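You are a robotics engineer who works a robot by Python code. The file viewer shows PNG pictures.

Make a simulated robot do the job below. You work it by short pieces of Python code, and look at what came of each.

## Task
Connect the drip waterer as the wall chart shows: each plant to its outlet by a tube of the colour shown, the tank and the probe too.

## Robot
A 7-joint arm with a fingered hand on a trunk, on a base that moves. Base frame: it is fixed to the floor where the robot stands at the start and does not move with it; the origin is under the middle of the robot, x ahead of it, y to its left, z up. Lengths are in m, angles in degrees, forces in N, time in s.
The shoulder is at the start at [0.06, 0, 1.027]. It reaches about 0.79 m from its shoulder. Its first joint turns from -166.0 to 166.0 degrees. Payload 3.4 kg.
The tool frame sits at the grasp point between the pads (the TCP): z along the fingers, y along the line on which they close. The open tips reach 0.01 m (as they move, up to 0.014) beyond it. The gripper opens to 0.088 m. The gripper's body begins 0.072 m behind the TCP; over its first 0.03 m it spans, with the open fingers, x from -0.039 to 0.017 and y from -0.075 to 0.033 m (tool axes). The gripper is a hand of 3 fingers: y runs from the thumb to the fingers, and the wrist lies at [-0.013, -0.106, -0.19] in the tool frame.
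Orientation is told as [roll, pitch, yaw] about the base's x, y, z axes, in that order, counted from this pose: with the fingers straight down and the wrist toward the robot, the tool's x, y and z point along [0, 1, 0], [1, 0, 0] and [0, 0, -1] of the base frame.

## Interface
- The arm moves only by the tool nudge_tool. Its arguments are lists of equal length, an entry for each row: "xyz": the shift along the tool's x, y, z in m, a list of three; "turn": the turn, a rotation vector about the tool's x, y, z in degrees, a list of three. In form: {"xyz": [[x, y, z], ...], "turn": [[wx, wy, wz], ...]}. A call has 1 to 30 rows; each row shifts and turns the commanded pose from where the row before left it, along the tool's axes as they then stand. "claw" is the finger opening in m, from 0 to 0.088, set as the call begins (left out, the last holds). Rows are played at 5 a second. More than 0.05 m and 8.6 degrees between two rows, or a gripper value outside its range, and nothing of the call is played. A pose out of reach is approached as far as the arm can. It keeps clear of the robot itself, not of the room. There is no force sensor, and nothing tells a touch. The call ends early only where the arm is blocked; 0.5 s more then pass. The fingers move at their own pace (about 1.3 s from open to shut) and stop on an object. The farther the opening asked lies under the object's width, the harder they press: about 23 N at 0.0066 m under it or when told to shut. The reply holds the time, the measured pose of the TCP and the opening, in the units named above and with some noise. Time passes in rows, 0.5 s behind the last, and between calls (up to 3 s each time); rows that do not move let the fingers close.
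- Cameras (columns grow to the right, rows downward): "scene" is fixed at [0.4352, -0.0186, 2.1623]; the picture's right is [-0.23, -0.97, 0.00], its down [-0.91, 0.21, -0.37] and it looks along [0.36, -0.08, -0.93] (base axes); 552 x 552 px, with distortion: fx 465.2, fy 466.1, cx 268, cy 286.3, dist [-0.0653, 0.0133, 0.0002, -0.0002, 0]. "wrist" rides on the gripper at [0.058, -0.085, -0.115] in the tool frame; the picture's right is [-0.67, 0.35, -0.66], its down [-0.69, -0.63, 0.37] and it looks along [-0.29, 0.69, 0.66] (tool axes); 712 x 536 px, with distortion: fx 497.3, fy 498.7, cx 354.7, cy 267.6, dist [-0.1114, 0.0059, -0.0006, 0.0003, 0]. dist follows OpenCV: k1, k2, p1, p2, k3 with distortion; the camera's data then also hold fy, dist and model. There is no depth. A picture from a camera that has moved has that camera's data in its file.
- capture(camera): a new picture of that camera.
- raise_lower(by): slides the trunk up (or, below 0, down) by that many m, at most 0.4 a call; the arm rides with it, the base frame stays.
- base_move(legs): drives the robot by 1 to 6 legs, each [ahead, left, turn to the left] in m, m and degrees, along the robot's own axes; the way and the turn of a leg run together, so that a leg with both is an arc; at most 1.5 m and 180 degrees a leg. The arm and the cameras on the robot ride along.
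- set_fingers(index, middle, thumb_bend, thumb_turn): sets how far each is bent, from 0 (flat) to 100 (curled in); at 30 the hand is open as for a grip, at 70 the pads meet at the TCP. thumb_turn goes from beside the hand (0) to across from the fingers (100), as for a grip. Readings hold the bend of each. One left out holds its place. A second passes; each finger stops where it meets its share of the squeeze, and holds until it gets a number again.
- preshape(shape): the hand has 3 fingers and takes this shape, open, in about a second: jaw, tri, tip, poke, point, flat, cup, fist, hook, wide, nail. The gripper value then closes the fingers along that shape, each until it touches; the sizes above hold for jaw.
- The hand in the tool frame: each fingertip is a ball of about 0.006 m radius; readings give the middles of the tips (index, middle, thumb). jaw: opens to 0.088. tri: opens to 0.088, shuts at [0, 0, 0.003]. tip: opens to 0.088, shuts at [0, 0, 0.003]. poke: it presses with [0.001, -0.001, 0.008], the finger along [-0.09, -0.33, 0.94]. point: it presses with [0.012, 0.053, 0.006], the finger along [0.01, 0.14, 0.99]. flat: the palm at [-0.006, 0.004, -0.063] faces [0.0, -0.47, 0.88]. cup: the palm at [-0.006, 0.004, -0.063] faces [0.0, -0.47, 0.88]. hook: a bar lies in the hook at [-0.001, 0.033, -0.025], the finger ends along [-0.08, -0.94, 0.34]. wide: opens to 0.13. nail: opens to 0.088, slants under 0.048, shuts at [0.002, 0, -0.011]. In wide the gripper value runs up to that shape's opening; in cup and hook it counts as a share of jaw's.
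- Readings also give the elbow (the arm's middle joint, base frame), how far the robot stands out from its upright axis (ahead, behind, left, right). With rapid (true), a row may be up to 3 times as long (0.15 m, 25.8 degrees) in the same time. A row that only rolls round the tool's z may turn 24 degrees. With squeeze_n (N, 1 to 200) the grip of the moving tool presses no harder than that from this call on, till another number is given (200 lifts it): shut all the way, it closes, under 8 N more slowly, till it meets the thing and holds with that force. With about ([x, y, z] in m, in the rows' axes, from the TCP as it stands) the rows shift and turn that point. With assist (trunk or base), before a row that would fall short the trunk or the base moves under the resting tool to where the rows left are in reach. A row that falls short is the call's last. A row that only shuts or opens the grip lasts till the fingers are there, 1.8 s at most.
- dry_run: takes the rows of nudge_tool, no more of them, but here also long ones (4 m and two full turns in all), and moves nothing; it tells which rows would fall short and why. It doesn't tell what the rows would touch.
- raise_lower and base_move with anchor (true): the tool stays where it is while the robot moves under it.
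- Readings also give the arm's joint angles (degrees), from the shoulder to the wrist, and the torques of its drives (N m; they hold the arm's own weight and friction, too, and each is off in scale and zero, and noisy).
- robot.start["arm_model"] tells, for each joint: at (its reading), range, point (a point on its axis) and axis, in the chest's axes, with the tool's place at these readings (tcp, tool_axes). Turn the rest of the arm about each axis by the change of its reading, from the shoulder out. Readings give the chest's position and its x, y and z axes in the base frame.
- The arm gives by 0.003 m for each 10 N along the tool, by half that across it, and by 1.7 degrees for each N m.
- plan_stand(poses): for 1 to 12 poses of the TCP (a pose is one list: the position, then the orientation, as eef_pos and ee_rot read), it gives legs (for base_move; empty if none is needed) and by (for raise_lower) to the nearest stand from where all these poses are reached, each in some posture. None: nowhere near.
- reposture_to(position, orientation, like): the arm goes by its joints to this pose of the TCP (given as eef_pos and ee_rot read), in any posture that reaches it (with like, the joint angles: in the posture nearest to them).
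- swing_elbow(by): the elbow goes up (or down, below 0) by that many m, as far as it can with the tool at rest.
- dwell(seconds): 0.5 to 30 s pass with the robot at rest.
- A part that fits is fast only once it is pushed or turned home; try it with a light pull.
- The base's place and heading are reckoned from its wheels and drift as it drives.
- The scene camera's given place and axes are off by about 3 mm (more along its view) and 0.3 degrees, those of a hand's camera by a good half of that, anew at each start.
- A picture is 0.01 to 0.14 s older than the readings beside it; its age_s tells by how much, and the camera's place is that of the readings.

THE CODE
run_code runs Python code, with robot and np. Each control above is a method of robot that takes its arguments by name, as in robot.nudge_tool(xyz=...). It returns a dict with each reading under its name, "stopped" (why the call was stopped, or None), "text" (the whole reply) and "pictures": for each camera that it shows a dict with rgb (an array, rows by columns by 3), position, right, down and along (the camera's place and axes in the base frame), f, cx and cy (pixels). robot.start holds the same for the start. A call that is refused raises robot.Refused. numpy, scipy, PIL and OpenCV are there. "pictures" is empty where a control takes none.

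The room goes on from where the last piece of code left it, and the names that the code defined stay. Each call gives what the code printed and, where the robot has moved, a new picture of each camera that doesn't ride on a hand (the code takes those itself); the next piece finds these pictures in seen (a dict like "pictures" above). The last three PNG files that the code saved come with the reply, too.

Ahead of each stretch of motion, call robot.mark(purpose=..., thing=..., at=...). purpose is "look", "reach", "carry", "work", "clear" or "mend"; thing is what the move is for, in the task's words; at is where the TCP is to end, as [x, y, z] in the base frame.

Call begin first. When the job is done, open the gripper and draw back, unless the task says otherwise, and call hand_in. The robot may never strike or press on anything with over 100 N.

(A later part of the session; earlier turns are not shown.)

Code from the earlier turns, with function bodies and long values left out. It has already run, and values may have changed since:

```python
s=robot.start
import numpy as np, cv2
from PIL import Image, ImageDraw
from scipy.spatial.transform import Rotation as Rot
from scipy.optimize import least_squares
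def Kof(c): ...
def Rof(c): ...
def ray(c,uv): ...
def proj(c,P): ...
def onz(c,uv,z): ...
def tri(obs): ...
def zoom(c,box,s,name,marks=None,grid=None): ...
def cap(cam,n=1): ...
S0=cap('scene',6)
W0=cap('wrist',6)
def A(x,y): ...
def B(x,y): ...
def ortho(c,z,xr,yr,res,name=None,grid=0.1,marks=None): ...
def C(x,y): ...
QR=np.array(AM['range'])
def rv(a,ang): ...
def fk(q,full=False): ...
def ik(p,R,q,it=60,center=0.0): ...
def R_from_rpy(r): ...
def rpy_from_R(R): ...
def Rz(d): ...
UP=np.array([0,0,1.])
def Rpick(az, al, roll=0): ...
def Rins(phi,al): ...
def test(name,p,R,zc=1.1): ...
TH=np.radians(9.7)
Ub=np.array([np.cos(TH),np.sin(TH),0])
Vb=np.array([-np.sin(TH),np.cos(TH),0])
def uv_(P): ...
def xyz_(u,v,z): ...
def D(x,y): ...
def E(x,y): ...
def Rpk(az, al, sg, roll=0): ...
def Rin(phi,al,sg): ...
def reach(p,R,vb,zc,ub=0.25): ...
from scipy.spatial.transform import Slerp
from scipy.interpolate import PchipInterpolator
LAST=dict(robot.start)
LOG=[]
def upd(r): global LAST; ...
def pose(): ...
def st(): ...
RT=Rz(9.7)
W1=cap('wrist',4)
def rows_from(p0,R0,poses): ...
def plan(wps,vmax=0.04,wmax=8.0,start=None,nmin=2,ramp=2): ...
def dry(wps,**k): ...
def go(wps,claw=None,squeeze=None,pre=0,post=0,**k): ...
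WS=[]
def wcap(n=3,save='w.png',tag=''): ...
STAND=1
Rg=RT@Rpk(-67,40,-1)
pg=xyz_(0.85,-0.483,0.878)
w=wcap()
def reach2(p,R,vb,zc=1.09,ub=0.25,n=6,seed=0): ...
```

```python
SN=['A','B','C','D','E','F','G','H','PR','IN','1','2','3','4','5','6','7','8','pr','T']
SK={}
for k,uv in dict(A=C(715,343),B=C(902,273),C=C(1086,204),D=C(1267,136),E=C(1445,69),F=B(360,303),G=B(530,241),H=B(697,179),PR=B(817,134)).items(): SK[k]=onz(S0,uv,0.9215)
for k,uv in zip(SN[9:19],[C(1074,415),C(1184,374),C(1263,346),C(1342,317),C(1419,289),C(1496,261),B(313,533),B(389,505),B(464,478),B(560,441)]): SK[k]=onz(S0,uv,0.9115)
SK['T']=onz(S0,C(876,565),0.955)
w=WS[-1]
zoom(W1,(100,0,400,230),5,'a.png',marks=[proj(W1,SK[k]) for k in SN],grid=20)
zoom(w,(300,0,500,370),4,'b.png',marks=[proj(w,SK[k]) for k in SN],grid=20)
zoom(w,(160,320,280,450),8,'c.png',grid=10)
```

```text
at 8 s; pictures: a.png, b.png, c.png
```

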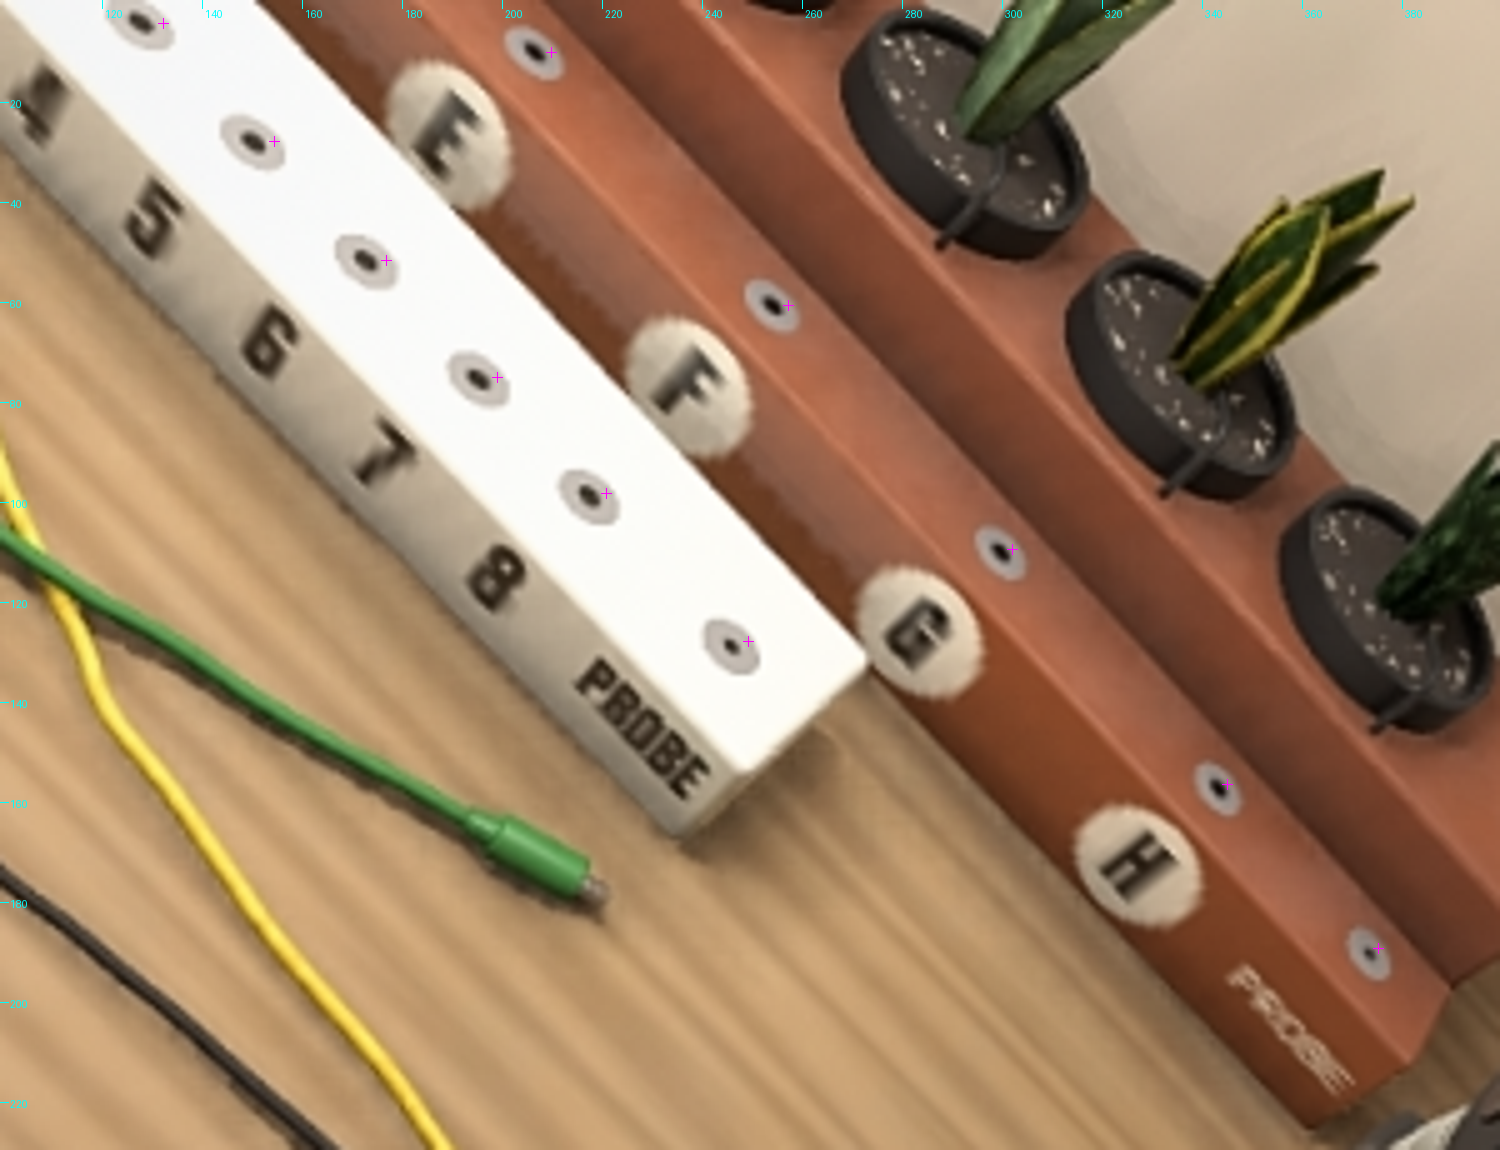

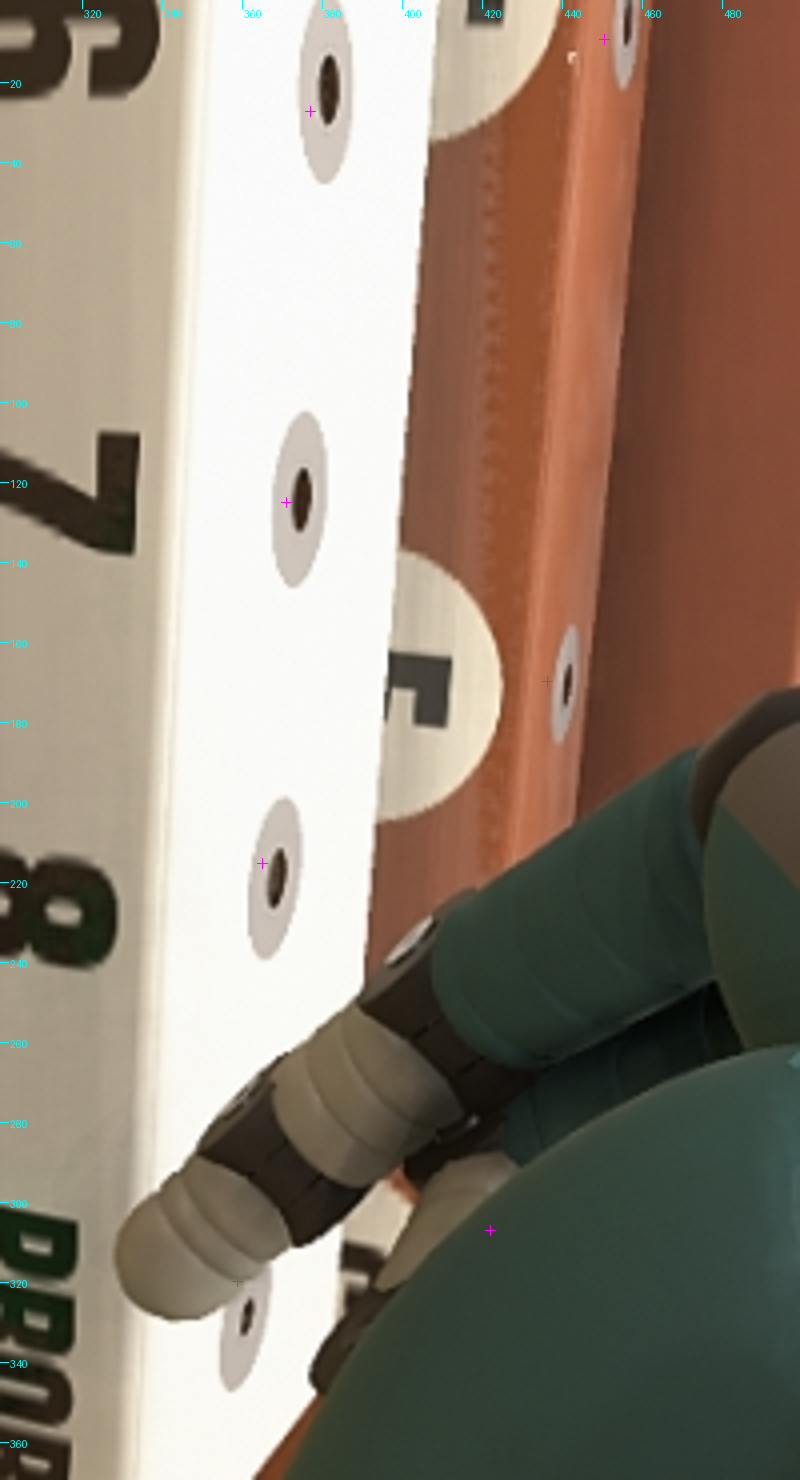

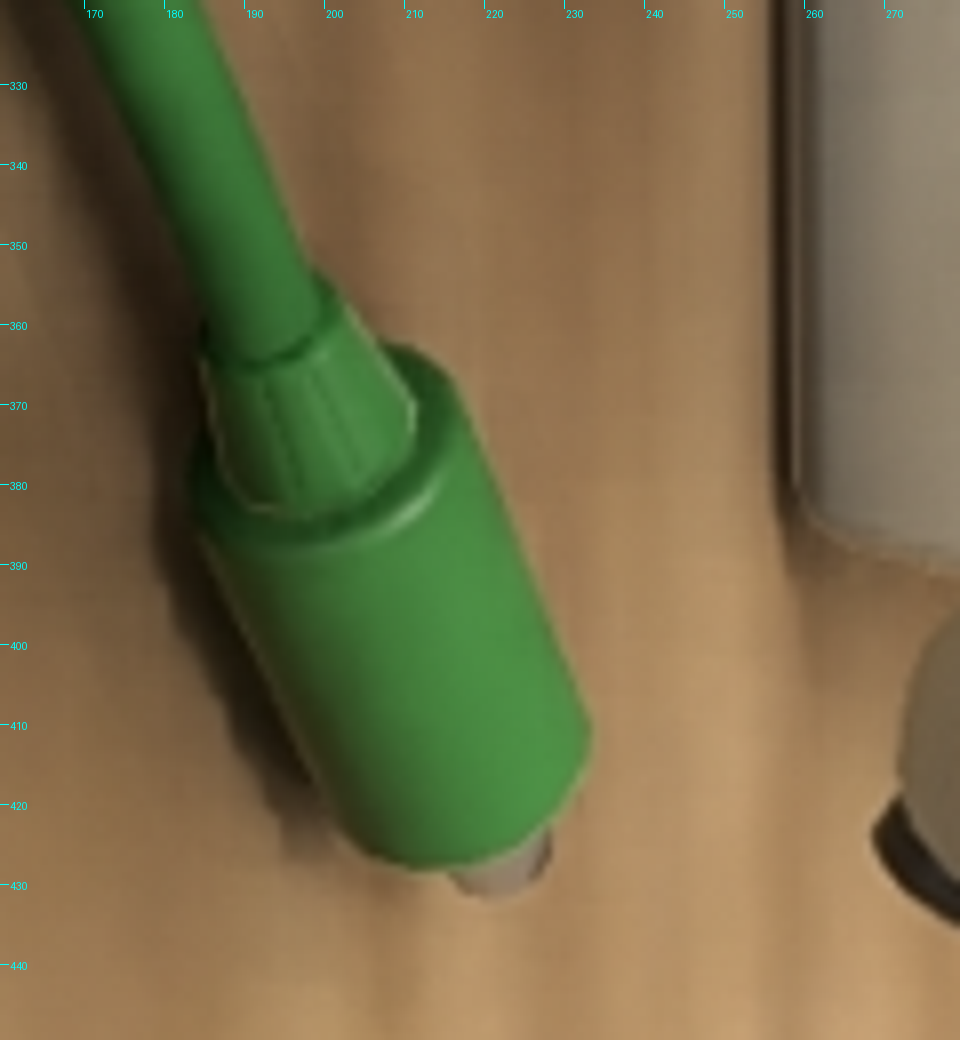

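```python
from scipy import ndimage as ndi
def sample(img,uv):
    uv=np.asarray(uv,np.float32);sh=uv.shape[:-1];u=uv.reshape(-1,2)
    n=len(u);pad=(-n)%1000;u=np.r_[u,np.zeros((pad,2),np.float32)].reshape(-1,1000,2)
    o=cv2.remap(img,u[...,0].copy(),u[...,1].copy(),cv2.INTER_LINEAR,borderMode=cv2.BORDER_REPLICATE)
    return o.reshape((-1,)+img.shape[2:])[:n].reshape(sh+img.shape[2:])
def det_socket(c,P,name,rad=10):
    uv0=proj(c,P);H,W=c['rgb'].shape[:2]
    Q=(P-c['position'])@Rof(c)
    if Q[2]<0.05 or np.hypot(Q[0],Q[1])/Q[2]>1.0 or not(4<uv0[0]<W-5 and 4<uv0[1]<H-5): return None
    rh=0.0022 if name in('PR','pr') else 0.0033
    g=c['rgb'][...,2].astype(np.float32)
    ang=np.linspace(0,2*np.pi,40,endpoint=False);cs=np.c_[np.cos(ang),np.sin(ang),0*ang]
    hs=int(np.abs(proj(c,P+0.0085*cs)-uv0).max())+2
    ss=4;ax=(np.arange((2*hs+1)*ss)+.5)/ss-.5-hs
    X,Y=np.meshgrid(ax,ax)
    # local homography of the plane
    src=np.array([[-1,-1],[1,-1],[1,1],[-1,1.]])*0.01
    Hm=cv2.getPerspectiveTransform((proj(c,P+np.c_[src,np.zeros(4)])-uv0).astype(np.float32),(src*1000).astype(np.float32))
    ww=Hm[2,0]*X+Hm[2,1]*Y+Hm[2,2];r=np.hypot((Hm[0,0]*X+Hm[0,1]*Y+Hm[0,2])/ww,(Hm[1,0]*X+Hm[1,1]*Y+Hm[1,2])/ww)/1000
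    dn=lambda a:a.reshape(2*hs+1,ss,2*hs+1,ss).mean((1,3)).astype(np.float32)
    T=cv2.GaussianBlur(1-dn((r<rh)*1.),(0,0),0.7);M=(dn((r<0.0075)*1.)>0.5)
    if M.sum()<12: return None
    iy,ix=np.nonzero(M);off=np.c_[ix-hs,iy-hs].astype(float);t=T[M]-T[M].mean();t/=np.linalg.norm(t)
    def ncc(sh):
        v=sample(g,uv0+sh[:,None,:]+off[None]);v=v-v.mean(1,keepdims=True);return v@t/(np.linalg.norm(v,axis=1)+1e-3),v@t
    best=np.zeros(2)
    for rr,stp in((rad,1.0),(1,0.25),(0.25,0.05)):
        a=np.arange(-rr,rr+1e-6,stp);G=np.array(np.meshgrid(a,a)).reshape(2,-1).T+best
        sc,amp=ncc(G);i=np.argmax(sc);best=G[i]
    uv=uv0+best
    if not(3<uv[0]<W-4 and 3<uv[1]<H-4): return None
    contrast=amp[i]/np.linalg.norm(T[M]-T[M].mean())
    return uv,sc[i],contrast
HE=np.zeros(6);SC=np.zeros(6);STD={0:np.zeros(6),1:np.zeros(6)}
CH={0:np.array([0,0,0.9]),1:np.array(LAST['chest position'])}
def rvm(w):
    a=np.linalg.norm(w);return np.eye(3) if a<1e-12 else rv(w/a,a)
def s2w(P,k,std=None):
    e=(STD if std is None else std)[k];return (np.array(P)-CH[k])@rvm(e[3:]).T+CH[k]+e[:3]
def w2s(P,k=None):
    k=STAND if k is None else k;e=STD[k];return (np.array(P)-CH[k]-e[:3])@rvm(e[3:])+CH[k]
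def setcam(c,p,R):
    d=dict(c);d['position']=p;d['right'],d['down'],d['along']=R.T;return d
def wcam(c,he=None,std=None,de=None):
    he=HE if he is None else he;std=STD if std is None else std
    R=Rof(c);p=np.array(c['position'])+R@he[:3];R=R@rvm(he[3:])
    p=s2w(p,c['stand'],std);R=rvm(std[c['stand']][3:])@R
    if de is not None: p=p+de[:3];R=rvm(de[3:])@R
    return setcam(c,p,R)
def scam(c,sc=None):
    sc=SC if sc is None else sc
    return setcam(c,np.array(c['position'])+sc[:3],rvm(sc[3:])@Rof(c))
def detect(c,cam,rad=10,names=None,thr=0.9,show=True):
    obs={}
    for k in (names or SN):
        r=det_socket(cam,SK[k],k,rad)
        if r is not None and r[1]>thr and r[2]>50: obs[k]=r[0]
        if r is not None and show: print(k,np.round(r[0]-proj(cam,SK[k]),1),'%.2f %d'%(r[1],r[2]),'ok' if k in obs else '',end=' | ')
    c['obs']=obs
    if show: print()
detect(S0,S0,3,thr=0.8)
for c in WS: detect(c,wcam(c),9,thr=0.88)
for l in LOG: print(l['clock'],l['eef_pos'],l['ee_rot'],l['chest position'],l['robot x, y, heading'])
for c in WS: print(c['position'],c['R'].T@(c['position']-c['p']))
```

```text
A [0.1 0. ] 0.94 96 ok | B [0.2 0. ] 0.96 140 ok | C [0.1 0. ] 0.94 81 ok | D [ 0.3 -0.1] 0.88 94 ok | E [0.1 0.2] 0.94 89 ok | F [0.1 0.3] 0.95 62 ok | G [ 0.1 -0.2] 0.88 78 ok | H [0.  0.1] 0.95 66 ok | PR [0.1 0.1] 0.86 69 ok | IN [0.2 0.1] 0.99 167 ok | 1 [0.2 0.2] 1.00 180 ok | 2 [0.1 0.1] 0.99 177 ok | 3 [0.  0.2] 0.99 187 ok | 4 [0.2 0.1] 0.99 180 ok | 5 [0.2 0. ] 0.99 202 ok | 6 [0.1 0.1] 0.99 200 ok | 7 [0.1 0.1] 0.99 182 ok | 8 [0. 0.] 0.99 179 ok | pr [0.2 0.2] 0.96 168 ok | T [ 0.2 -0.1] 1.00 179 ok | 
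F [1.6 1.8] 0.97 118 ok | G [1.9 2. ] 0.96 158 ok | H [1.6 1.8] 0.92 111 ok | PR [-4.7  7.8] 0.78 3  | 6 [2.1 2. ] 0.97 163 ok | 7 [2.1 1.9] 0.97 185 ok | 8 [2.1 1.9] 0.95 178 ok | pr [1.8 2. ] 0.95 206 ok | 
E [-3.4 -0.2] 0.98 151 ok | F [-3.2  0. ] 0.98 145 ok | G [-2.4  0.5] 0.98 142 ok | H [-1.8  0.9] 0.98 126 ok | PR [-1.8  1.1] 0.95 113 ok | 4 [-4.4 -0.1] 0.99 154 ok | 5 [-4.1  0.1] 0.99 159 ok | 6 [-4.1  0. ] 0.99 152 ok | 7 [-3.8  0.3] 0.99 153 ok | 8 [-3.3  0.5] 0.99 151 ok | pr [-3.4  1. ] 0.99 170 ok | 
E [-3.3 -0.1] 0.98 146 ok | F [-3.1  0. ] 0.97 148 ok | G [-2.3  0.7] 0.98 139 ok | H [-1.8  0.9] 0.98 121 ok | PR [-1.6  1.2] 0.95 106 ok | 4 [-4.4 -0.1] 0.98 156 ok | 5 [-4.   0.2] 0.99 148 ok | 6 [-3.8  0.3] 0.98 155 ok | 7 [-3.7  0.3] 0.99 152 ok | 8 [-3.2  0.7] 0.99 147 ok | pr [-3.4  1.2] 0.98 167 ok | 
E [ 5.8 -4.3] 0.77 98  | F [5.2 0.8] 0.94 118 ok | G [-3.2 -1.7] 0.43 20  | H [  7.4 -10.2] 0.84 2  | PR [3.  8.5] 0.79 102  | 6 [ 4.5 -5.6] 0.99 166 ok | 7 [ 3.9 -0.7] 0.99 160 ok | 8 [3.8 4.1] 0.98 143 ok | pr [2.5 9.4] 0.80 131  | 
2.4 [0.5672, -0.477, 1.1937] [0.0, -0.1, 9.4] [0.2841, -0.2114, 1.0271] [0.2865, -0.2074, 9.4]
3.7 [0.569, -0.4762, 1.2536] [0.0, -0.1, 9.4] [0.2845, -0.2125, 1.0867] [0.2863, -0.2073, 9.4]
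4.6 [0.5691, -0.4761, 1.254] [0.0, -0.1, 9.4] [0.2846, -0.2125, 1.0867] [0.2863, -0.2073, 9.4]
8.2 [0.8978, -0.3014, 0.9338] [-39.9, 0.0, 32.6] [0.2848, -0.2108, 1.0867] [0.2863, -0.2073, 9.4]
[ 0.15   -0.2513  1.3092] [ 0.0561 -0.0851 -0.1154]
[ 0.4741 -0.4347  1.3687] [ 0.0564 -0.0866 -0.1153]
[ 0.4743 -0.4347  1.3691] [ 0.0563 -0.0866 -0.1153]
[ 0.7615 -0.2486  0.9846] [ 0.0579 -0.0864 -0.1146]
at 8 s; pictures: none, as the robot has not moved
```

```python
def sk_from(x):
    d={}
    e=np.array([np.sin(x[3]),-np.cos(x[3]),0])
    for i,k in enumerate(SN[:8]): d[k]=x[:3]+e*x[4]*i
    d['PR']=x[:3]+e*(x[4]*7+x[5])
    e=np.array([np.sin(x[9]),-np.cos(x[9]),0])
    for i in range(8): d[str(i+1)]=x[6:9]+e*x[10]*i
    d['IN']=x[6:9]-e*x[11];d['pr']=x[6:9]+e*(x[10]*7+x[12])
    d['T']=x[13:16].copy()
    return d
GX=np.r_[SK['A'],TH,0.095,0.07,SK['1'],np.radians(8.5),0.0404,0.056,0.052,SK['T']]
def pj(p,R,c,P):
    Q=(P-p)@R;x=Q[:,0]/Q[:,2];y=Q[:,1]/Q[:,2];k1,k2,p1,p2,_=c['dist'];r2=x*x+y*y;f=1+k1*r2+k2*r2*r2
    return np.c_[(x*f+2*p1*x*y+p2*(r2+2*x*x))*c['f']+c['cx'],(y*f+p1*(r2+2*y*y)+2*p2*x*y)*c['fy']+c['cy']]
def BA(show=True,sp=0.0005,sr=0.0008,imgs=None):
    global GX,HE,SC,SK
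    ims=[c for c in (imgs or WS) if len(c.get('obs',{}))>0]
    sts=[k for k in STD if k!=1]
    x0=np.r_[GX,HE,SC,np.concatenate([STD[k] for k in sts]),np.concatenate([c.get('de',np.zeros(6)) for c in ims])]
    RC=[Rof(c) for c in ims];RS=Rof(S0);n0=28+6*len(sts)
    def un(x):
        std={1:np.zeros(6)};std.update({k:x[28+6*i:34+6*i] for i,k in enumerate(sts)})
        return sk_from(x[:16]),x[16:22],x[22:28],std,x[n0:].reshape(-1,6)
    def res(x,parts=False):
        sk,he,sc,std,de=un(x);out=[]
        ks=list(S0['obs']);out.append(((pj(S0['position']+sc[:3],rvm(sc[3:])@RS,S0,np.array([sk[k] for k in ks]))-np.array([S0['obs'][k] for k in ks]))/0.12).ravel())
        Rh=rvm(he[3:]);Rk={k:rvm(std[k][3:]) for k in std}
        for c,R,d in zip(ims,RC,de):
            k=c['stand'];p=Rk[k]@(c['position']+R@he[:3]-CH[k])+CH[k]+std[k][:3]+d[:3];RR=rvm(d[3:])@Rk[k]@R@Rh
            ks=list(c['obs']);out.append(((pj(p,RR,c,np.array([sk[k] for k in ks]))-np.array([c['obs'][k] for k in ks]))/0.25).ravel())
        if parts: return out
        out+=[he/np.r_[[0.002]*3,[0.0035]*3],sc/np.r_[[0.005]*3,[0.006]*3],(de/np.r_[[sp]*3,[sr]*3]).ravel(),[(x[15]-0.955)/0.02]]
        for k in sts: out.append(std[k]/np.array([0.015,0.015,0.0005,0.0005,0.0005,0.02]))
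        return np.concatenate(out)
    # sparsity
    from scipy.sparse import lil_matrix
    m=len(res(x0));Sp=lil_matrix((m,len(x0)),dtype=int);i=2*len(S0['obs']);Sp[:,:n0]=1
    for j,c in enumerate(ims):
        n=2*len(c['obs']);Sp[i:i+n,n0+6*j:n0+6*j+6]=1;i+=n
    i+=12
    for j in range(6*len(ims)): Sp[i+j,n0+j]=1
    from scipy.optimize._numdiff import approx_derivative,group_columns
    Sp=Sp.tocsc();grp=group_columns(Sp);x=x0.copy()
    for it in range(6):
        r=res(x);J=approx_derivative(res,x,method='2-point',abs_step=1e-7,sparsity=(Sp,grp)).toarray()
        wt=1/np.sqrt(1+(r/2.5)**2);Jw=J*wt[:,None];dx=np.linalg.solve(Jw.T@Jw,-Jw.T@(r*wt));x+=dx
        if np.abs(dx).max()<2e-6: break
    sd=np.sqrt(np.diag(np.linalg.inv(Jw.T@Jw)))
    SK,HE,SC,std,de=un(x);GX=x[:16];STD.update(std)
    for c,d in zip(ims,de): c['de']=d
    if show:
        print('GX',GX,'\nsd',sd[:16]*1e3);print('HE',HE*1e3,'sd',sd[16:22]*1e3);print('SC',SC*1e3);print({k:STD[k]*1e3 for k in STD})
        rs=res(x,True);print('scene rms %.2f'%(rs[0].std()*.12))
        for c,r_,d in list(zip(ims,rs[1:],de))[-int(show):]: print(c.get('tag',''),len(r_)//2,'rms %.2f'%(np.sqrt((r_**2).mean())*.25),np.round(d*1e3,2))
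BA(10)
```

```text
GX [0.9862 0.228  0.9276 0.1712 0.0939 0.0691 0.9243 0.0133 0.9174 0.1534 0.04   0.0552 0.0519 0.851  0.1645 0.955 ] 
sd [ 2.387   1.9692  1.4554  3.153   0.1655  0.3087  2.0394  1.6858  1.4364  3.0997  0.0833  0.4113  0.217   7.2293  3.529  20.    ]
HE [ 0.0312  0.3863  0.077   1.6619  0.7935 -0.2672] sd [1.3202 1.53   1.7937 1.9516 1.6023 1.8668]
SC [-1.3246  0.1762 -3.861  -2.921   4.2186  1.0997]
{0: array([-4.9378,  2.0637,  0.1159, -0.064 , -0.1413,  1.2764]), 1: array([0., 0., 0., 0., 0., 0.])}
scene rms 0.05
 7 rms 0.07 [-0.01  0.    0.12 -0.09 -0.31  0.  ]
 11 rms 0.06 [-0.03 -0.04 -0.05 -0.07  0.09  0.02]
 11 rms 0.06 [-0.06  0.05 -0.02  0.02  0.1   0.05]
 4 rms 0.06 [ 0.11 -0.02 -0.01  0.08  0.06 -0.04]
at 8 s; pictures: none, as the robot has not moved
```

```python
def score(rgb,col):
    f=rgb.astype(np.float32)+4;r,g,b=f[...,0],f[...,1],f[...,2];m=(r+g+b)/3
    if col=='g': s=np.minimum((g-r)/m+0.05,(g-b)/m-0.12)/0.35
    elif col=='r': s=((r-g)/m-0.80)/0.5
    elif col=='y': s=np.minimum(((g-b)/m-0.55)/0.4,(0.75-(r-g)/m)/0.3)
    elif col=='b': s=((b-np.maximum(r,g))/m-0.05)/0.4
    elif col=='k': s=np.minimum((0.42-(r-b)/m)/0.25,(95-m)/40)
    return s
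SH=dict(rb=0.007,Lb=0.024,r1=0.005,r2=0.0036,Lc=0.009,rp=0.003,Lp=0.009,fil=0.001)
def sdf_parts(sa,ra,sh):
    f=sh['fil'];a=np.abs(sa+sh['Lb']/2)-(sh['Lb']/2-f);b=ra-(sh['rb']-f)
    body=np.hypot(np.maximum(a,0),np.maximum(b,0))+np.minimum(np.maximum(a,b),0)-f
    t=np.clip((-sa-sh['Lb'])/sh['Lc'],0,1);a=np.abs(sa+sh['Lb']+sh['Lc']/2-0.002)-sh['Lc']/2-0.002;b=ra-(sh['r1']+(sh['r2']-sh['r1'])*t)
    cone=np.hypot(np.maximum(a,0),np.maximum(b,0))+np.minimum(np.maximum(a,b),0)
    return np.minimum(body,cone)
def raydist(o,dirs,F,d,sh):
    mid=F-d*0.015;t0=dirs@(mid-o);lo=t0-0.03;hi=t0+0.03
    for it in range(3):
        tt=lo[:,None]+(hi-lo)[:,None]*np.linspace(0,1,21 if it else 41)[None]
        X=o+dirs[:,None,:]*tt[...,None]-F;sa=X@d;ra=np.sqrt(np.maximum((X*X).sum(-1)-sa*sa,0))
        v=sdf_parts(sa,ra,sh);i=v.argmin(1);ar=np.arange(len(i));stp=tt[:,1]-tt[:,0];lo=tt[ar,i]-stp;hi=tt[ar,i]+stp
    return v[ar,i],tt[ar,i],sa[ar,i]
def contour(c,col,center,R,lev=0.0):
    H,W=c['rgb'].shape[:2];x0=int(max(center[0]-R,0));x1=int(min(center[0]+R,W));y0=int(max(center[1]-R,0));y1=int(min(center[1]+R,H))
    crop=c['rgb'][y0:y1,x0:x1].astype(np.float32);s=score(cv2.GaussianBlur(crop,(0,0),0.5),col)
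    s=cv2.resize(s,None,fx=3,fy=3,interpolation=cv2.INTER_LINEAR)
    m=(s>0.25).astype(np.uint8);m=cv2.morphologyEx(m,cv2.MORPH_OPEN,np.ones((5,5),np.uint8))
    cs,_=cv2.findContours(m,cv2.RETR_EXTERNAL,cv2.CHAIN_APPROX_NONE);pts=[];nrm=[]
    for k in cs:
        if len(k)<60: continue
        k=k[:,0,:].astype(float);ks=ndi.gaussian_filter1d(k,3,axis=0,mode='wrap');tg=np.roll(ks,-2,0)-np.roll(ks,2,0);tg/=np.linalg.norm(tg,axis=1)[:,None]+1e-9
        n=np.c_[-tg[:,1],tg[:,0]];ok=(k[:,0]>3)&(k[:,1]>3)&(k[:,0]<m.shape[1]-4)&(k[:,1]<m.shape[0]-4)
        pts.append(((ks+.5)/3-.5+[x0,y0])[ok][::3]);nrm.append(n[ok][::3])
    if not pts: return np.zeros((0,2)),np.zeros((0,2))
    pts=np.concatenate(pts);nrm=np.concatenate(nrm)
    # refine: half way between inside and outside colour along the normal
    o=np.arange(-2.5,2.51,0.25);pr=sample(c['rgb'].astype(np.float32),pts[:,None,:]+nrm[:,None,:]*o[None,:,None])
    a=pr[:,:3].mean(1);b=pr[:,-3:].mean(1);dd=b-a;t=((pr-a[:,None])*dd[:,None]).sum(-1)/((dd*dd).sum(-1)[:,None]+1e-6)
    e=o[-1]+.125-np.clip(t,0,1).sum(1)*0.25
    return pts+nrm*np.clip(e,-1.2,1.2)[:,None],nrm
def dirv(az,el): return np.array([np.cos(el)*np.cos(az),np.cos(el)*np.sin(az),np.sin(el)])
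def outline(cam,F,d,sh):
    a=np.cross(d,[0.3,0.2,1]);a/=np.linalg.norm(a);b=np.cross(d,a);ang=np.linspace(0,2*np.pi,48);cs=np.outer(np.cos(ang),a)+np.outer(np.sin(ang),b)
    ring=lambda s,r:proj(cam,F+d*s+cs*r);f=sh['fil']
    out=[]
    for parts in ([ring(0,sh['rb']-f),ring(-f*.3,sh['rb']-f*.3),ring(-f,sh['rb']),ring(-sh['Lb']+f,sh['rb']),ring(-sh['Lb']+f*.3,sh['rb']-f*.3),ring(-sh['Lb'],sh['rb']-f)],[ring(-sh['Lb'],sh['r1']),ring(-sh['Lb']-sh['Lc'],sh['r2'])],[ring(0,sh['rp']),ring(sh['Lp'],sh['rp'])]):
        h=cv2.convexHull(np.concatenate(parts).astype(np.float32))[:,0];out.append(np.r_[h,h[:1]])
    out.append(ring(-sh['Lb'],sh['rb']-f*.3));return out
def draw(c,center,R,s,name,lines=(),pts=None,marks=None):
    box=(int(center[0]-R),int(center[1]-R),int(center[0]+R),int(center[1]+R))
    im=zoom(c,box,s,None,marks=marks,grid=20);dr=ImageDraw.Draw(im);f=lambda p:[((x-box[0]+.5)*s,(y-box[1]+.5)*s) for x,y in p]
    for l in lines: dr.line(f(l),fill=(255,0,255))
    if pts is not None:
        for x,y in f(pts): dr.ellipse([x-1,y-1,x+1,y+1],fill=(0,255,255))
    if name: im.save(name)
    return im
def hcat(ims,name):
    W=sum(i.width for i in ims);H=max(i.height for i in ims);o=Image.new('RGB',(W,H));x=0
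    for i in ims: o.paste(i,(x,0));x+=i.width
    o.save(name)
cA=wcam(WS[2],de=WS[2]['de']);cB=wcam(WS[3],de=WS[3]['de'])
P,e=tri([(cA,np.array([100+545/5-.5,858/5-.5])),(cB,np.array([160+415/8-.5,320+620/8-.5]))]);print(P,e,uv_(P))
views=[]
for cam in (cA,cB):
    ctr=proj(cam,P);R=0.03*497/np.linalg.norm(P-cam['position']);pts,_=contour(cam,'g',ctr,R);views.append((cam,pts,ray(cam,pts)))
keys=['rb','Lb','r1','r2','Lc']
az=np.radians(-57.3);x=np.r_[P+dirv(az,0)*0.012,az,0,[SH[k] for k in keys]]
for it in range(4):
    def parts(x):
        sh=dict(SH);sh.update(zip(keys,x[5:]));return [raydist(c['position'],dr,x[:3],dirv(x[3],x[4]),sh) for c,p,dr in views]
    sel=[(np.abs(v)<(0.003 if it==0 else 0.0012))&(sa>-x[6]-x[9]+0.0005) for v,t,sa in parts(x)]
    fn=lambda x:np.concatenate([(v/t*497)[m] for (v,t,sa),m in zip(parts(x),sel)]+[[(x[9]-0.009)/0.001]])
    o=least_squares(fn,x,loss='cauchy',f_scale=0.4,x_scale=np.r_[[1e-3]*3,.02,.02,[1e-3]*5]);x=o.x
print(x[:3],np.degrees(x[3:5]),x[5:]*1e3,np.median(np.abs(o.fun)))
sh=dict(SH);sh.update(zip(keys,x[5:]))
hcat([draw(views[0][0],proj(cA,P),25,14,None,outline(cA,x[:3],dirv(x[3],x[4]),sh),views[0][1]),draw(views[1][0],proj(cB,P),58,6,None,outline(cB,x[:3],dirv(x[3],x[4]),sh),views[1][1])],'a.png')
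xg=x.copy()
```

```text
[ 0.9076 -0.3319  0.8838] [array([-0.1,  0.1]), array([ 0.6, -0.2])] [ 0.8387 -0.4801  0.8838]
[ 0.9121 -0.3414  0.8838] [-58.2009  -0.6223] [ 6.2367 25.0397  4.6227  2.6779  8.8444] 0.12857877665580428
at 8 s; pictures: a.png
```

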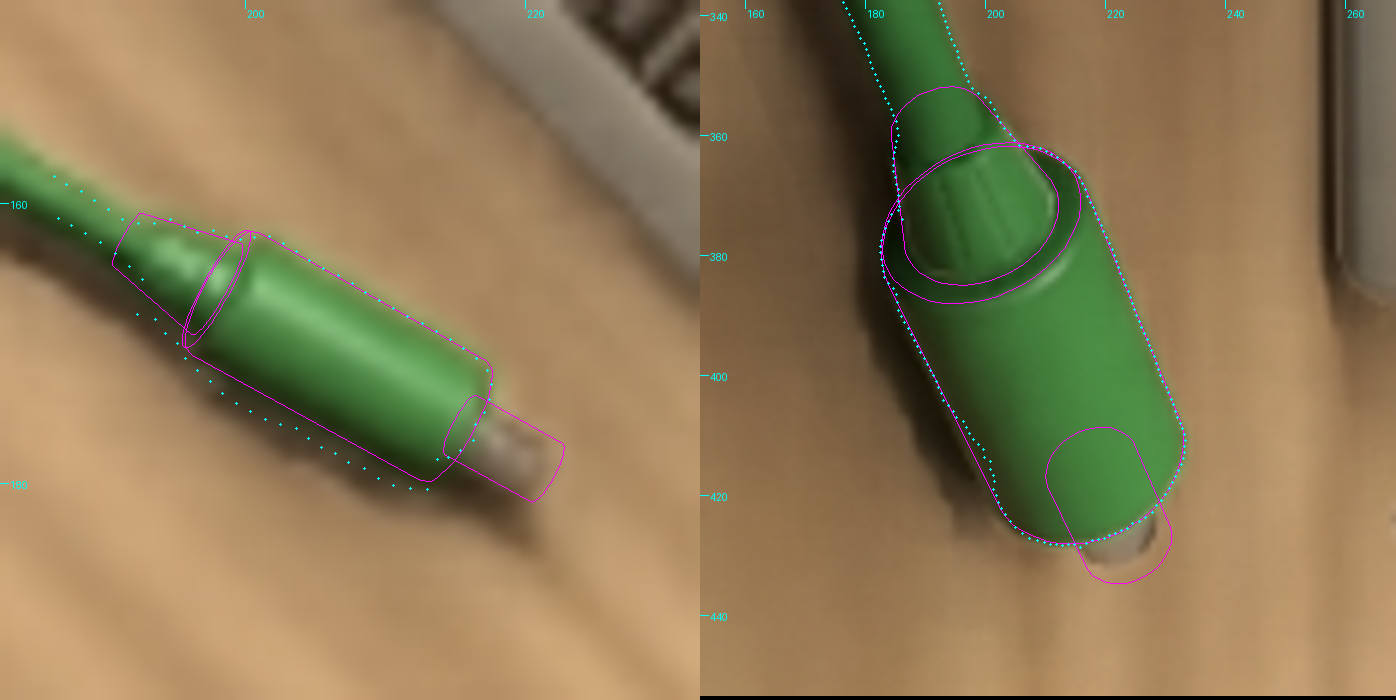

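```python
SH.update(rb=0.00628,Lb=0.025,r1=0.0046,r2=0.0027,Lc=0.009,rp=0.0027,Lp=0.008)
def ball(cam,P,r):
    v=P-cam['position'];v/=np.linalg.norm(v);a=np.cross(v,UP);a/=np.linalg.norm(a);b=np.cross(v,a);ang=np.linspace(0,2*np.pi,40)
    return proj(cam,P+r*(np.outer(np.cos(ang),a)+np.outer(np.sin(ang),b)))
ims=[]
for c in (WS[2],WS[3]):
    cam=wcam(c);T=c['p']+c['tips']@c['R'].T
    ims.append(draw(c,proj(cam,T[0]),40,8,None,[ball(cam,T[0],0.006)]))
    print((c['R'].T@Rof(c)).T, c['R'].T@(c['position']-c['p']))
ims.append(draw(c,proj(cam,T[2]),40,8,None,[ball(cam,T[2],0.006)]))
hcat(ims,'a.png')
for c in WS:
    p,R=fk(c['q']) if 'q' in c else (None,None)
    if p is not None:
        l=[l for l in LOG if l['joint angles']==c['q']][-1]
        print(np.array(l['chest position'])+p@np.array(l['chest axes'])-c['p'])
```

```text
[[-0.6698  0.3484 -0.6557]
 [-0.6856 -0.6292  0.366 ]
 [-0.2851  0.6948  0.6603]] [ 0.0563 -0.0866 -0.1153]
[[-0.6684  0.349  -0.6568]
 [-0.6871 -0.628   0.3655]
 [-0.2849  0.6956  0.6596]] [ 0.0579 -0.0864 -0.1146]
[ 0.0004 -0.0009  0.    ]
[ 0.0005  0.     -0.0007]
at 8 s; pictures: a.png
```

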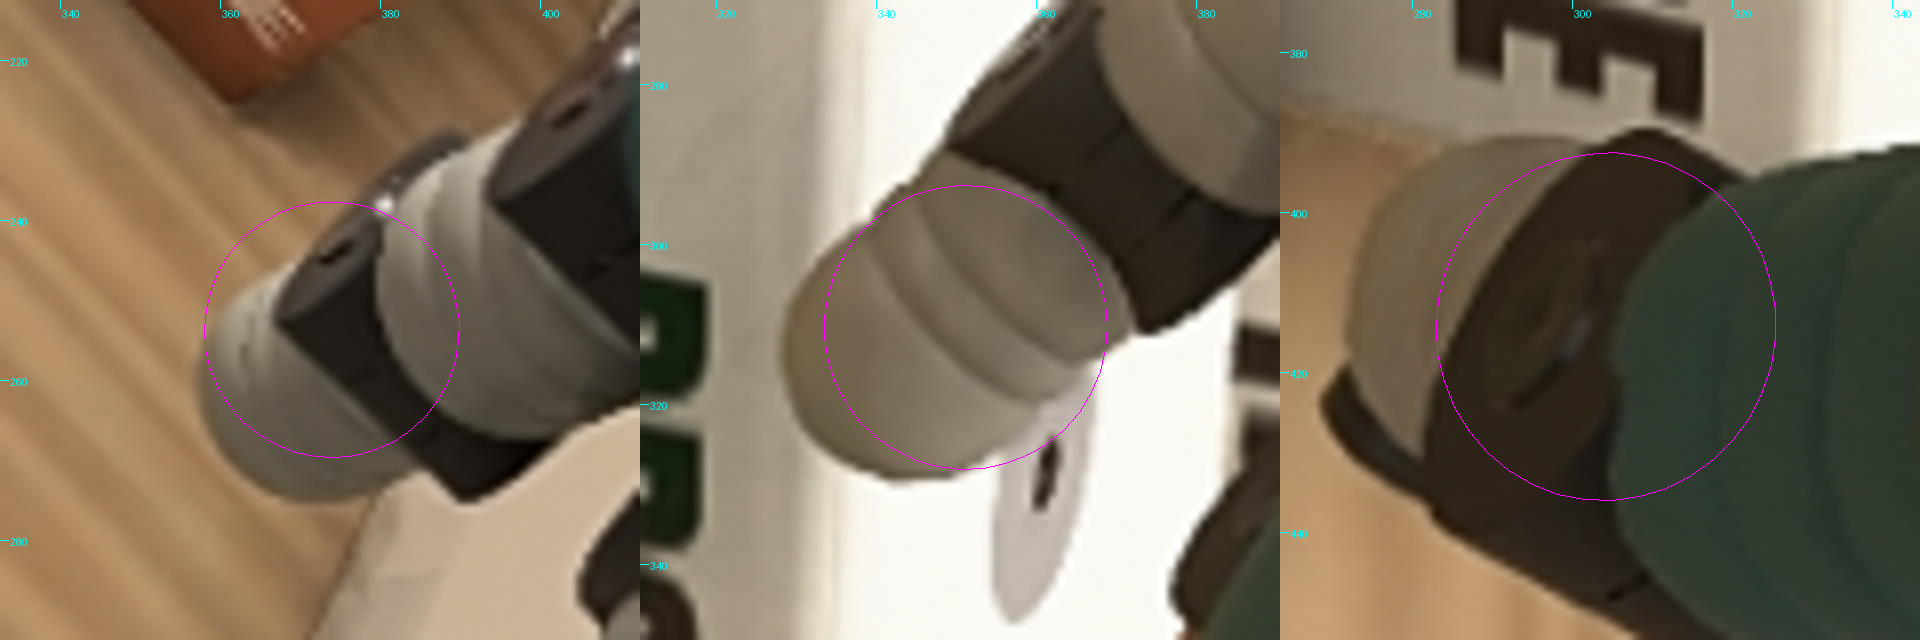

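```python
MM=np.array([0.058,-0.085,-0.115])
MR=Rot.from_matrix(np.array([c['R'].T@Rof(c) for c in WS])).mean().as_matrix()
def tool_of(c):
    R=Rof(c)@MR.T;p=np.array(c['position'])-R@MM
    k=c.get('stand',STAND);return s2w(p,k),rvm(STD[k][3:])@R
_pc={}
def pose():
    key=(LAST['clock'],STAND)
    if key not in _pc:
        c=robot.capture(camera='wrist')['pictures']['wrist'];_pc.clear();_pc[key]={k:v for k,v in c.items() if k!='rgb'}
    return tool_of(_pc[key])
def Rpick_w(d,al,sg):
    d=np.array([d[0],d[1],0]);d/=np.linalg.norm(d);a=np.radians(al)
    z=-UP*np.cos(a)+d*np.sin(a);x=sg*(d*np.cos(a)+UP*np.sin(a));return np.c_[x,np.cross(z,x),z]
G0=np.array([0,0,0.003])
F,d=xg[:3],dirv(xg[3],0)
Rg=Rpick_w(d,40,-1);pg=F-d*0.012+[0,0,0.0006]-Rg@G0
print(uv_(onz(cB,np.array([259.,380]),0.8775)),uv_(pg))
go([(pg+[0,0,0.018]-d*0.006,Rg),(pg,Rg)],claw=0.025,vmax=0.02);st()
p,R=pose();print('err',p-pg)
w=wcap(tag='G3R pre')
print('plug in tool',R.T@(F-p),R.T@d)
```

```text
[ 0.8824 -0.4985  0.8775] [ 0.8363 -0.4773  0.8867]
t 9.7 uvz [ 0.8398 -0.4755  0.8881] rpy [-40.0, -0.2, 31.9] gap 0.0238 q [49.7, 48.1, 35.6, 99.0, 37.5, -17.9, -114.6] elb [ 0.4556 -0.4071  1.2408]
   tips [[0.0005, 0.0182, 0.0027], [-0.0073, -0.0028, -0.0401], [-0.001, -0.019, 0.0024]] bend [58.0, 93.0, 60.0, 100.0] tq [2.3, -8.34, 1.23, -2.06, 0.04, -0.03, 0.06]
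err [0.002  0.0011 0.0022]
plug in tool [-0.0073 -0.0023  0.0127] [-0.7661 -0.0011  0.6427]
at 10 s; pictures: scene, w.png
```

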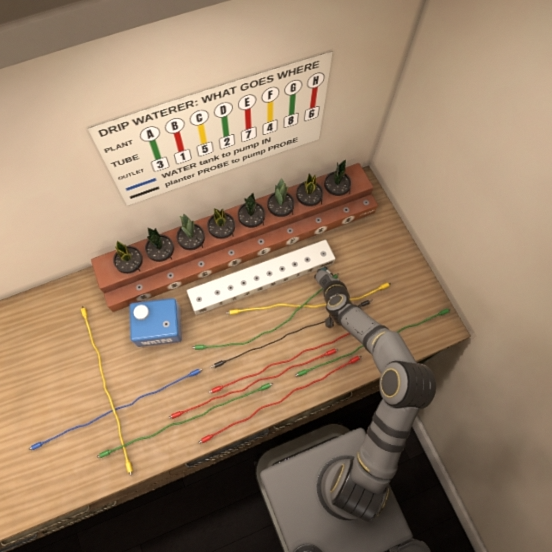

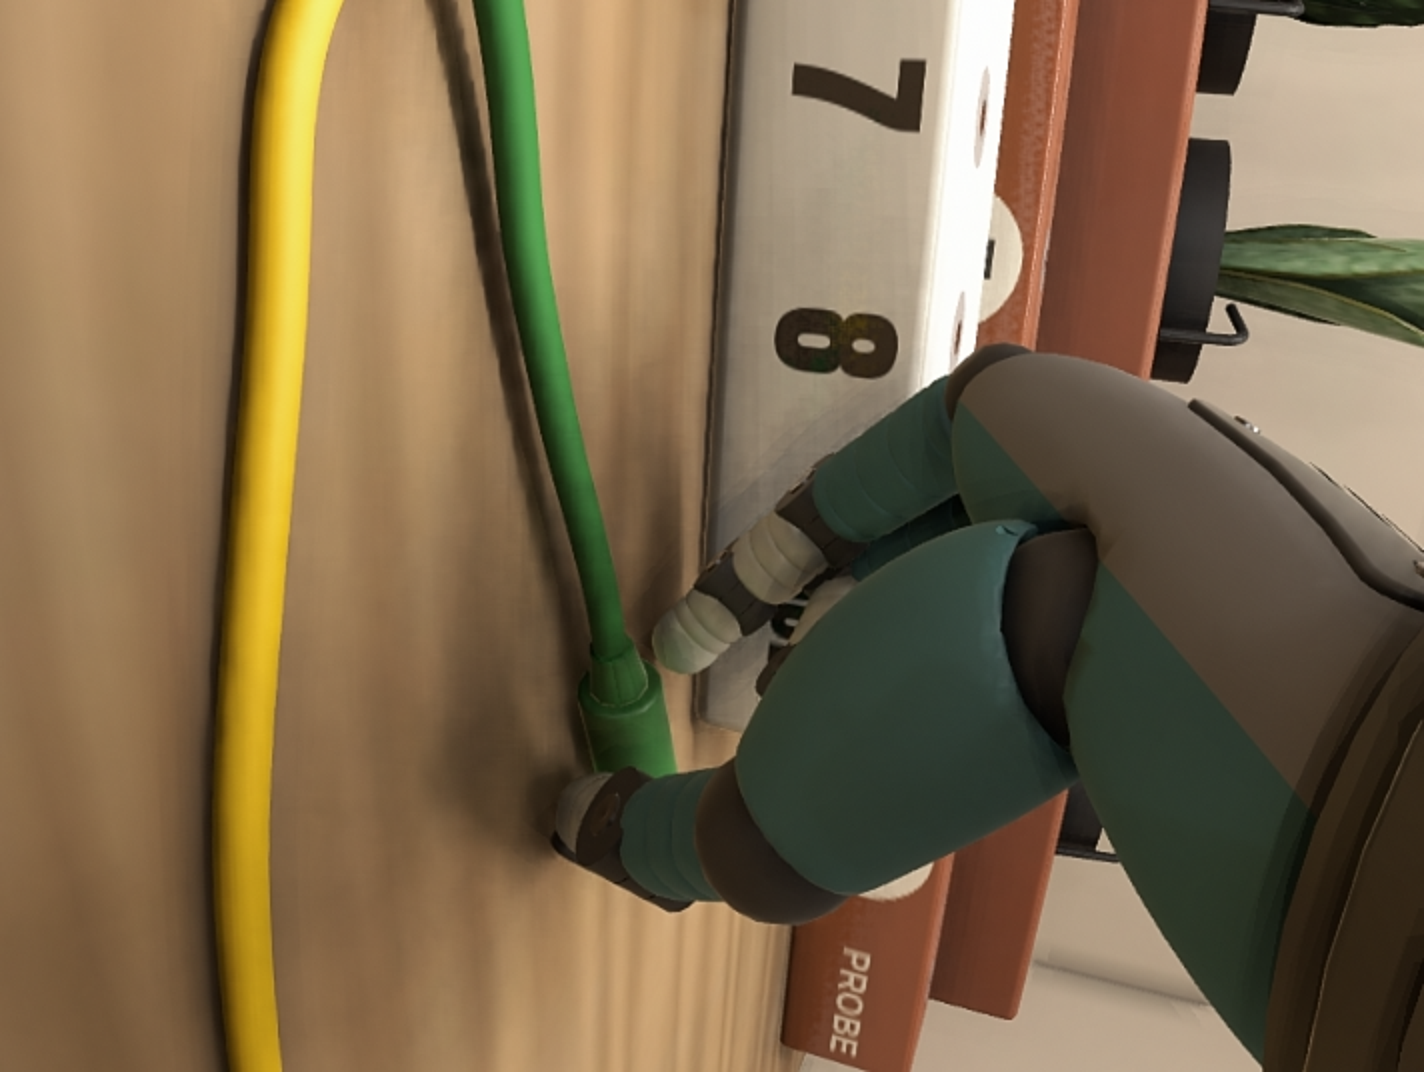

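```python
ZT=0.8775
def occl(c,cam,pts):
    # points that lie on the thumb's outline (it is the nearest finger to the camera)
    p,R=tool_of(c);t=c['tips'][2]
    segs=[(t+[-0.0005,0.0005,0.001],0.0074),(t+[0,-0.008,-0.012],0.0092),(t+[0,-0.016,-0.04],0.0105)]
    bad=np.zeros(len(pts),bool)
    for (a,ra),(b,rb) in zip(segs[:-1],segs[1:]):
        for s_ in np.linspace(0,1,8):
            P=p+R@(a+(b-a)*s_);r=(ra+(rb-ra)*s_)*497/np.linalg.norm(P-cam['position'])*1.03
            bad|=np.linalg.norm(pts-proj(cam,P),axis=1)<r
    return bad
def fitplug(c,cam,col,F,d,prior,sh=None,gate=(0.004,0.002,0.001,0.0007),extra=None,name='a.png',thumb=True):
    sh=sh or SH
    a=np.cross(d,[0.21,0.33,0.9]);a/=np.linalg.norm(a);b=np.cross(d,a);C0=F-d*0.012
    ctr=proj(cam,C0-d*0.002);Rr=0.028*497/np.linalg.norm(C0-cam['position'])
    pts,nr=contour(c,col,ctr,Rr)
    if thumb: k=~occl(c,cam,pts);pts=pts[k];nr=nr[k]
    if extra is not None: k=extra(pts);pts=pts[k];nr=nr[k]
    dr=ray(cam,pts);o=cam['position']
    def un(x):
        dd=d+a*x[3]+b*x[4];dd/=np.linalg.norm(dd);return C0+x[:3]+dd*0.012,dd
    x=np.zeros(5)
    for g in gate:
        v,t,sa=raydist(o,dr,*un(x),sh);m=(np.abs(v)<g)&(sa>-sh['Lb']-sh['Lc']+0.001)
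        def fn(x):
            FF,dd=un(x);v,t,sa=raydist(o,dr[m],FF,dd,sh);r=v/t*497/0.35;sc_=max(1,g*1000)
            r=np.sign(r)*np.sqrt((1.5*sc_)**2*np.log1p((r/(1.5*sc_))**2))
            return np.r_[r*0.4,prior(FF,dd)]
        s_=least_squares(fn,x,x_scale=[1e-3]*3+[.02]*2,diff_step=None,max_nfev=25);x=s_.x
    FF,dd=un(x);v,t,sa=raydist(o,dr[m],FF,dd,sh)
    cov=np.linalg.pinv(s_.jac.T@s_.jac)
    im=draw(c,ctr,int(Rr),max(2,int(400/Rr)),name,outline(cam,FF,dd,sh),pts[m])
    return FF,dd,dict(n=int(m.sum()),med=float(np.median(np.abs(v/t*497))),sd=np.sqrt(np.diag(cov))*[1e3,1e3,1e3,57,57],im=im)
def table_prior(z=None,sz=0.0003,sel=0.01):
    z=ZT+SH['rb'] if z is None else z
    return lambda F,d:np.array([((F-d*0.012)[2]-z)/sz,d[2]/sel])
w=WS[-1];cam=wcam(w)
F2,d2,inf=fitplug(w,cam,'g',F,d,table_prior())
print(F,F2,(F2-F)*1e3,d,d2,inf)
for k in ('7','8'):
    r=det_socket(cam,SK[k],k,5);print(k,r and (r[0]-proj(cam,SK[k]),r[1]))
```

```text
[ 0.9121 -0.3414  0.8838] [ 0.914  -0.3436  0.8833] [ 1.8691 -2.2311 -0.5004] [ 0.5269 -0.8499  0.    ] [ 0.5062 -0.8624  0.0036] {'n': 140, 'med': 0.3497557174218524, 'sd': array([0.4552, 0.2365, 0.1949, 1.0137, 0.2593]), 'im': <PIL.Image.Image image mode=RGB size=712x712 at 0x7F7B227F0AF0>}
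7 (array([-0.2 ,  3.75]), np.float32(0.94947195))
8 (array([-0.3 ,  1.65]), np.float32(0.8296715))
at 10 s; pictures: a.png
```

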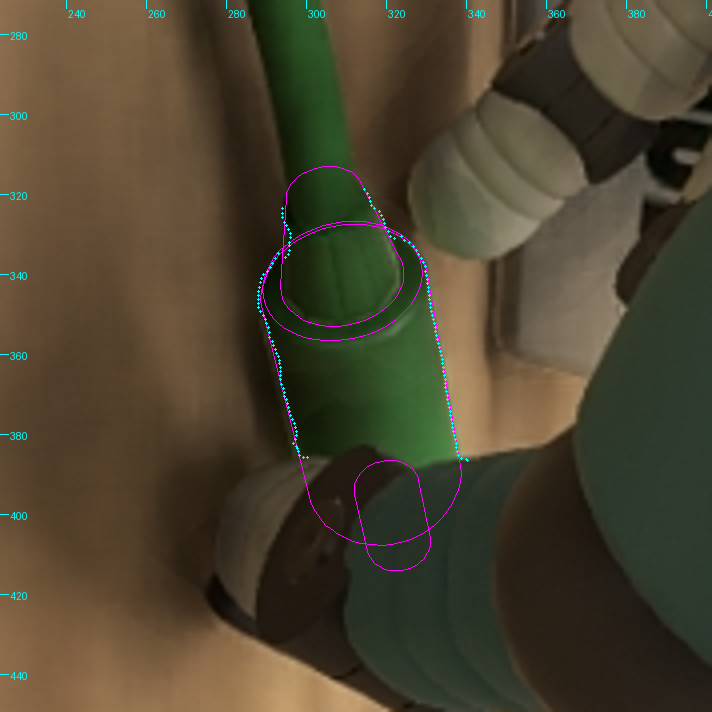

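```python
F,d=F2,d2
pg=F-d*0.012+[0,0,0.0008]-Rg@G0
p,R=pose();print(pg-p)
go([(pg,None)],nmin=1);print('err',pose()[0]-pg)
upd(robot.nudge_tool(xyz=[[0,0,0]],turn=[[0,0,0]],claw=0.0,squeeze_n=15));st()
w=wcap(tag='G3R closed',save=None)
p,R=pose();Ft,dt=R.T@(F-p),R.T@d
robot.mark(purpose='carry',thing='green tube to plant D',at=list(SK['D']+[0,0,0.015]))
go([(p+[0,0,0.03],None)],vmax=0.012);st()
w2=wcap(tag='G3R lifted')
hcat([zoom(w,(240,270,420,450),5,None),zoom(w2,(240,270,420,450),5,None)],'a.png')
```

```text
[ 0.0001 -0.0032 -0.0025]
err [-0.0002  0.0021  0.0025]
t 11.4 uvz [ 0.8394 -0.4773  0.8885] rpy [-40.3, -0.6, 32.0] gap 0.0057 q [50.7, 48.6, 36.5, 98.9, 35.9, -18.1, -114.1] elb [ 0.4576 -0.4127  1.2416]
   tips [[0.0005, 0.0148, 0.0047], [-0.0073, -0.0028, -0.0401], [-0.0016, -0.0121, 0.0034]] bend [59.0, 93.0, 66.0, 100.0] tq [4.17, -4.42, -1.99, 0.41, 0.58, 0.15, 0.04]
t 13.1 uvz [ 0.8383 -0.4785  0.9149] rpy [-39.9, 0.0, 32.0] gap 0.0007 q [48.8, 42.9, 33.7, 99.5, 44.0, -14.1, -117.9] elb [ 0.4482 -0.3927  1.2592]
   tips [[0.0004, 0.0096, 0.0052], [-0.0071, -0.002, -0.0495], [-0.0003, -0.0101, 0.0032]] bend [62.0, 100.0, 68.0, 100.0] tq [0.96, -11.44, 1.84, -3.68, -0.02, -0.09, -0.06]
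at 13 s; pictures: scene, w.png, a.png
```

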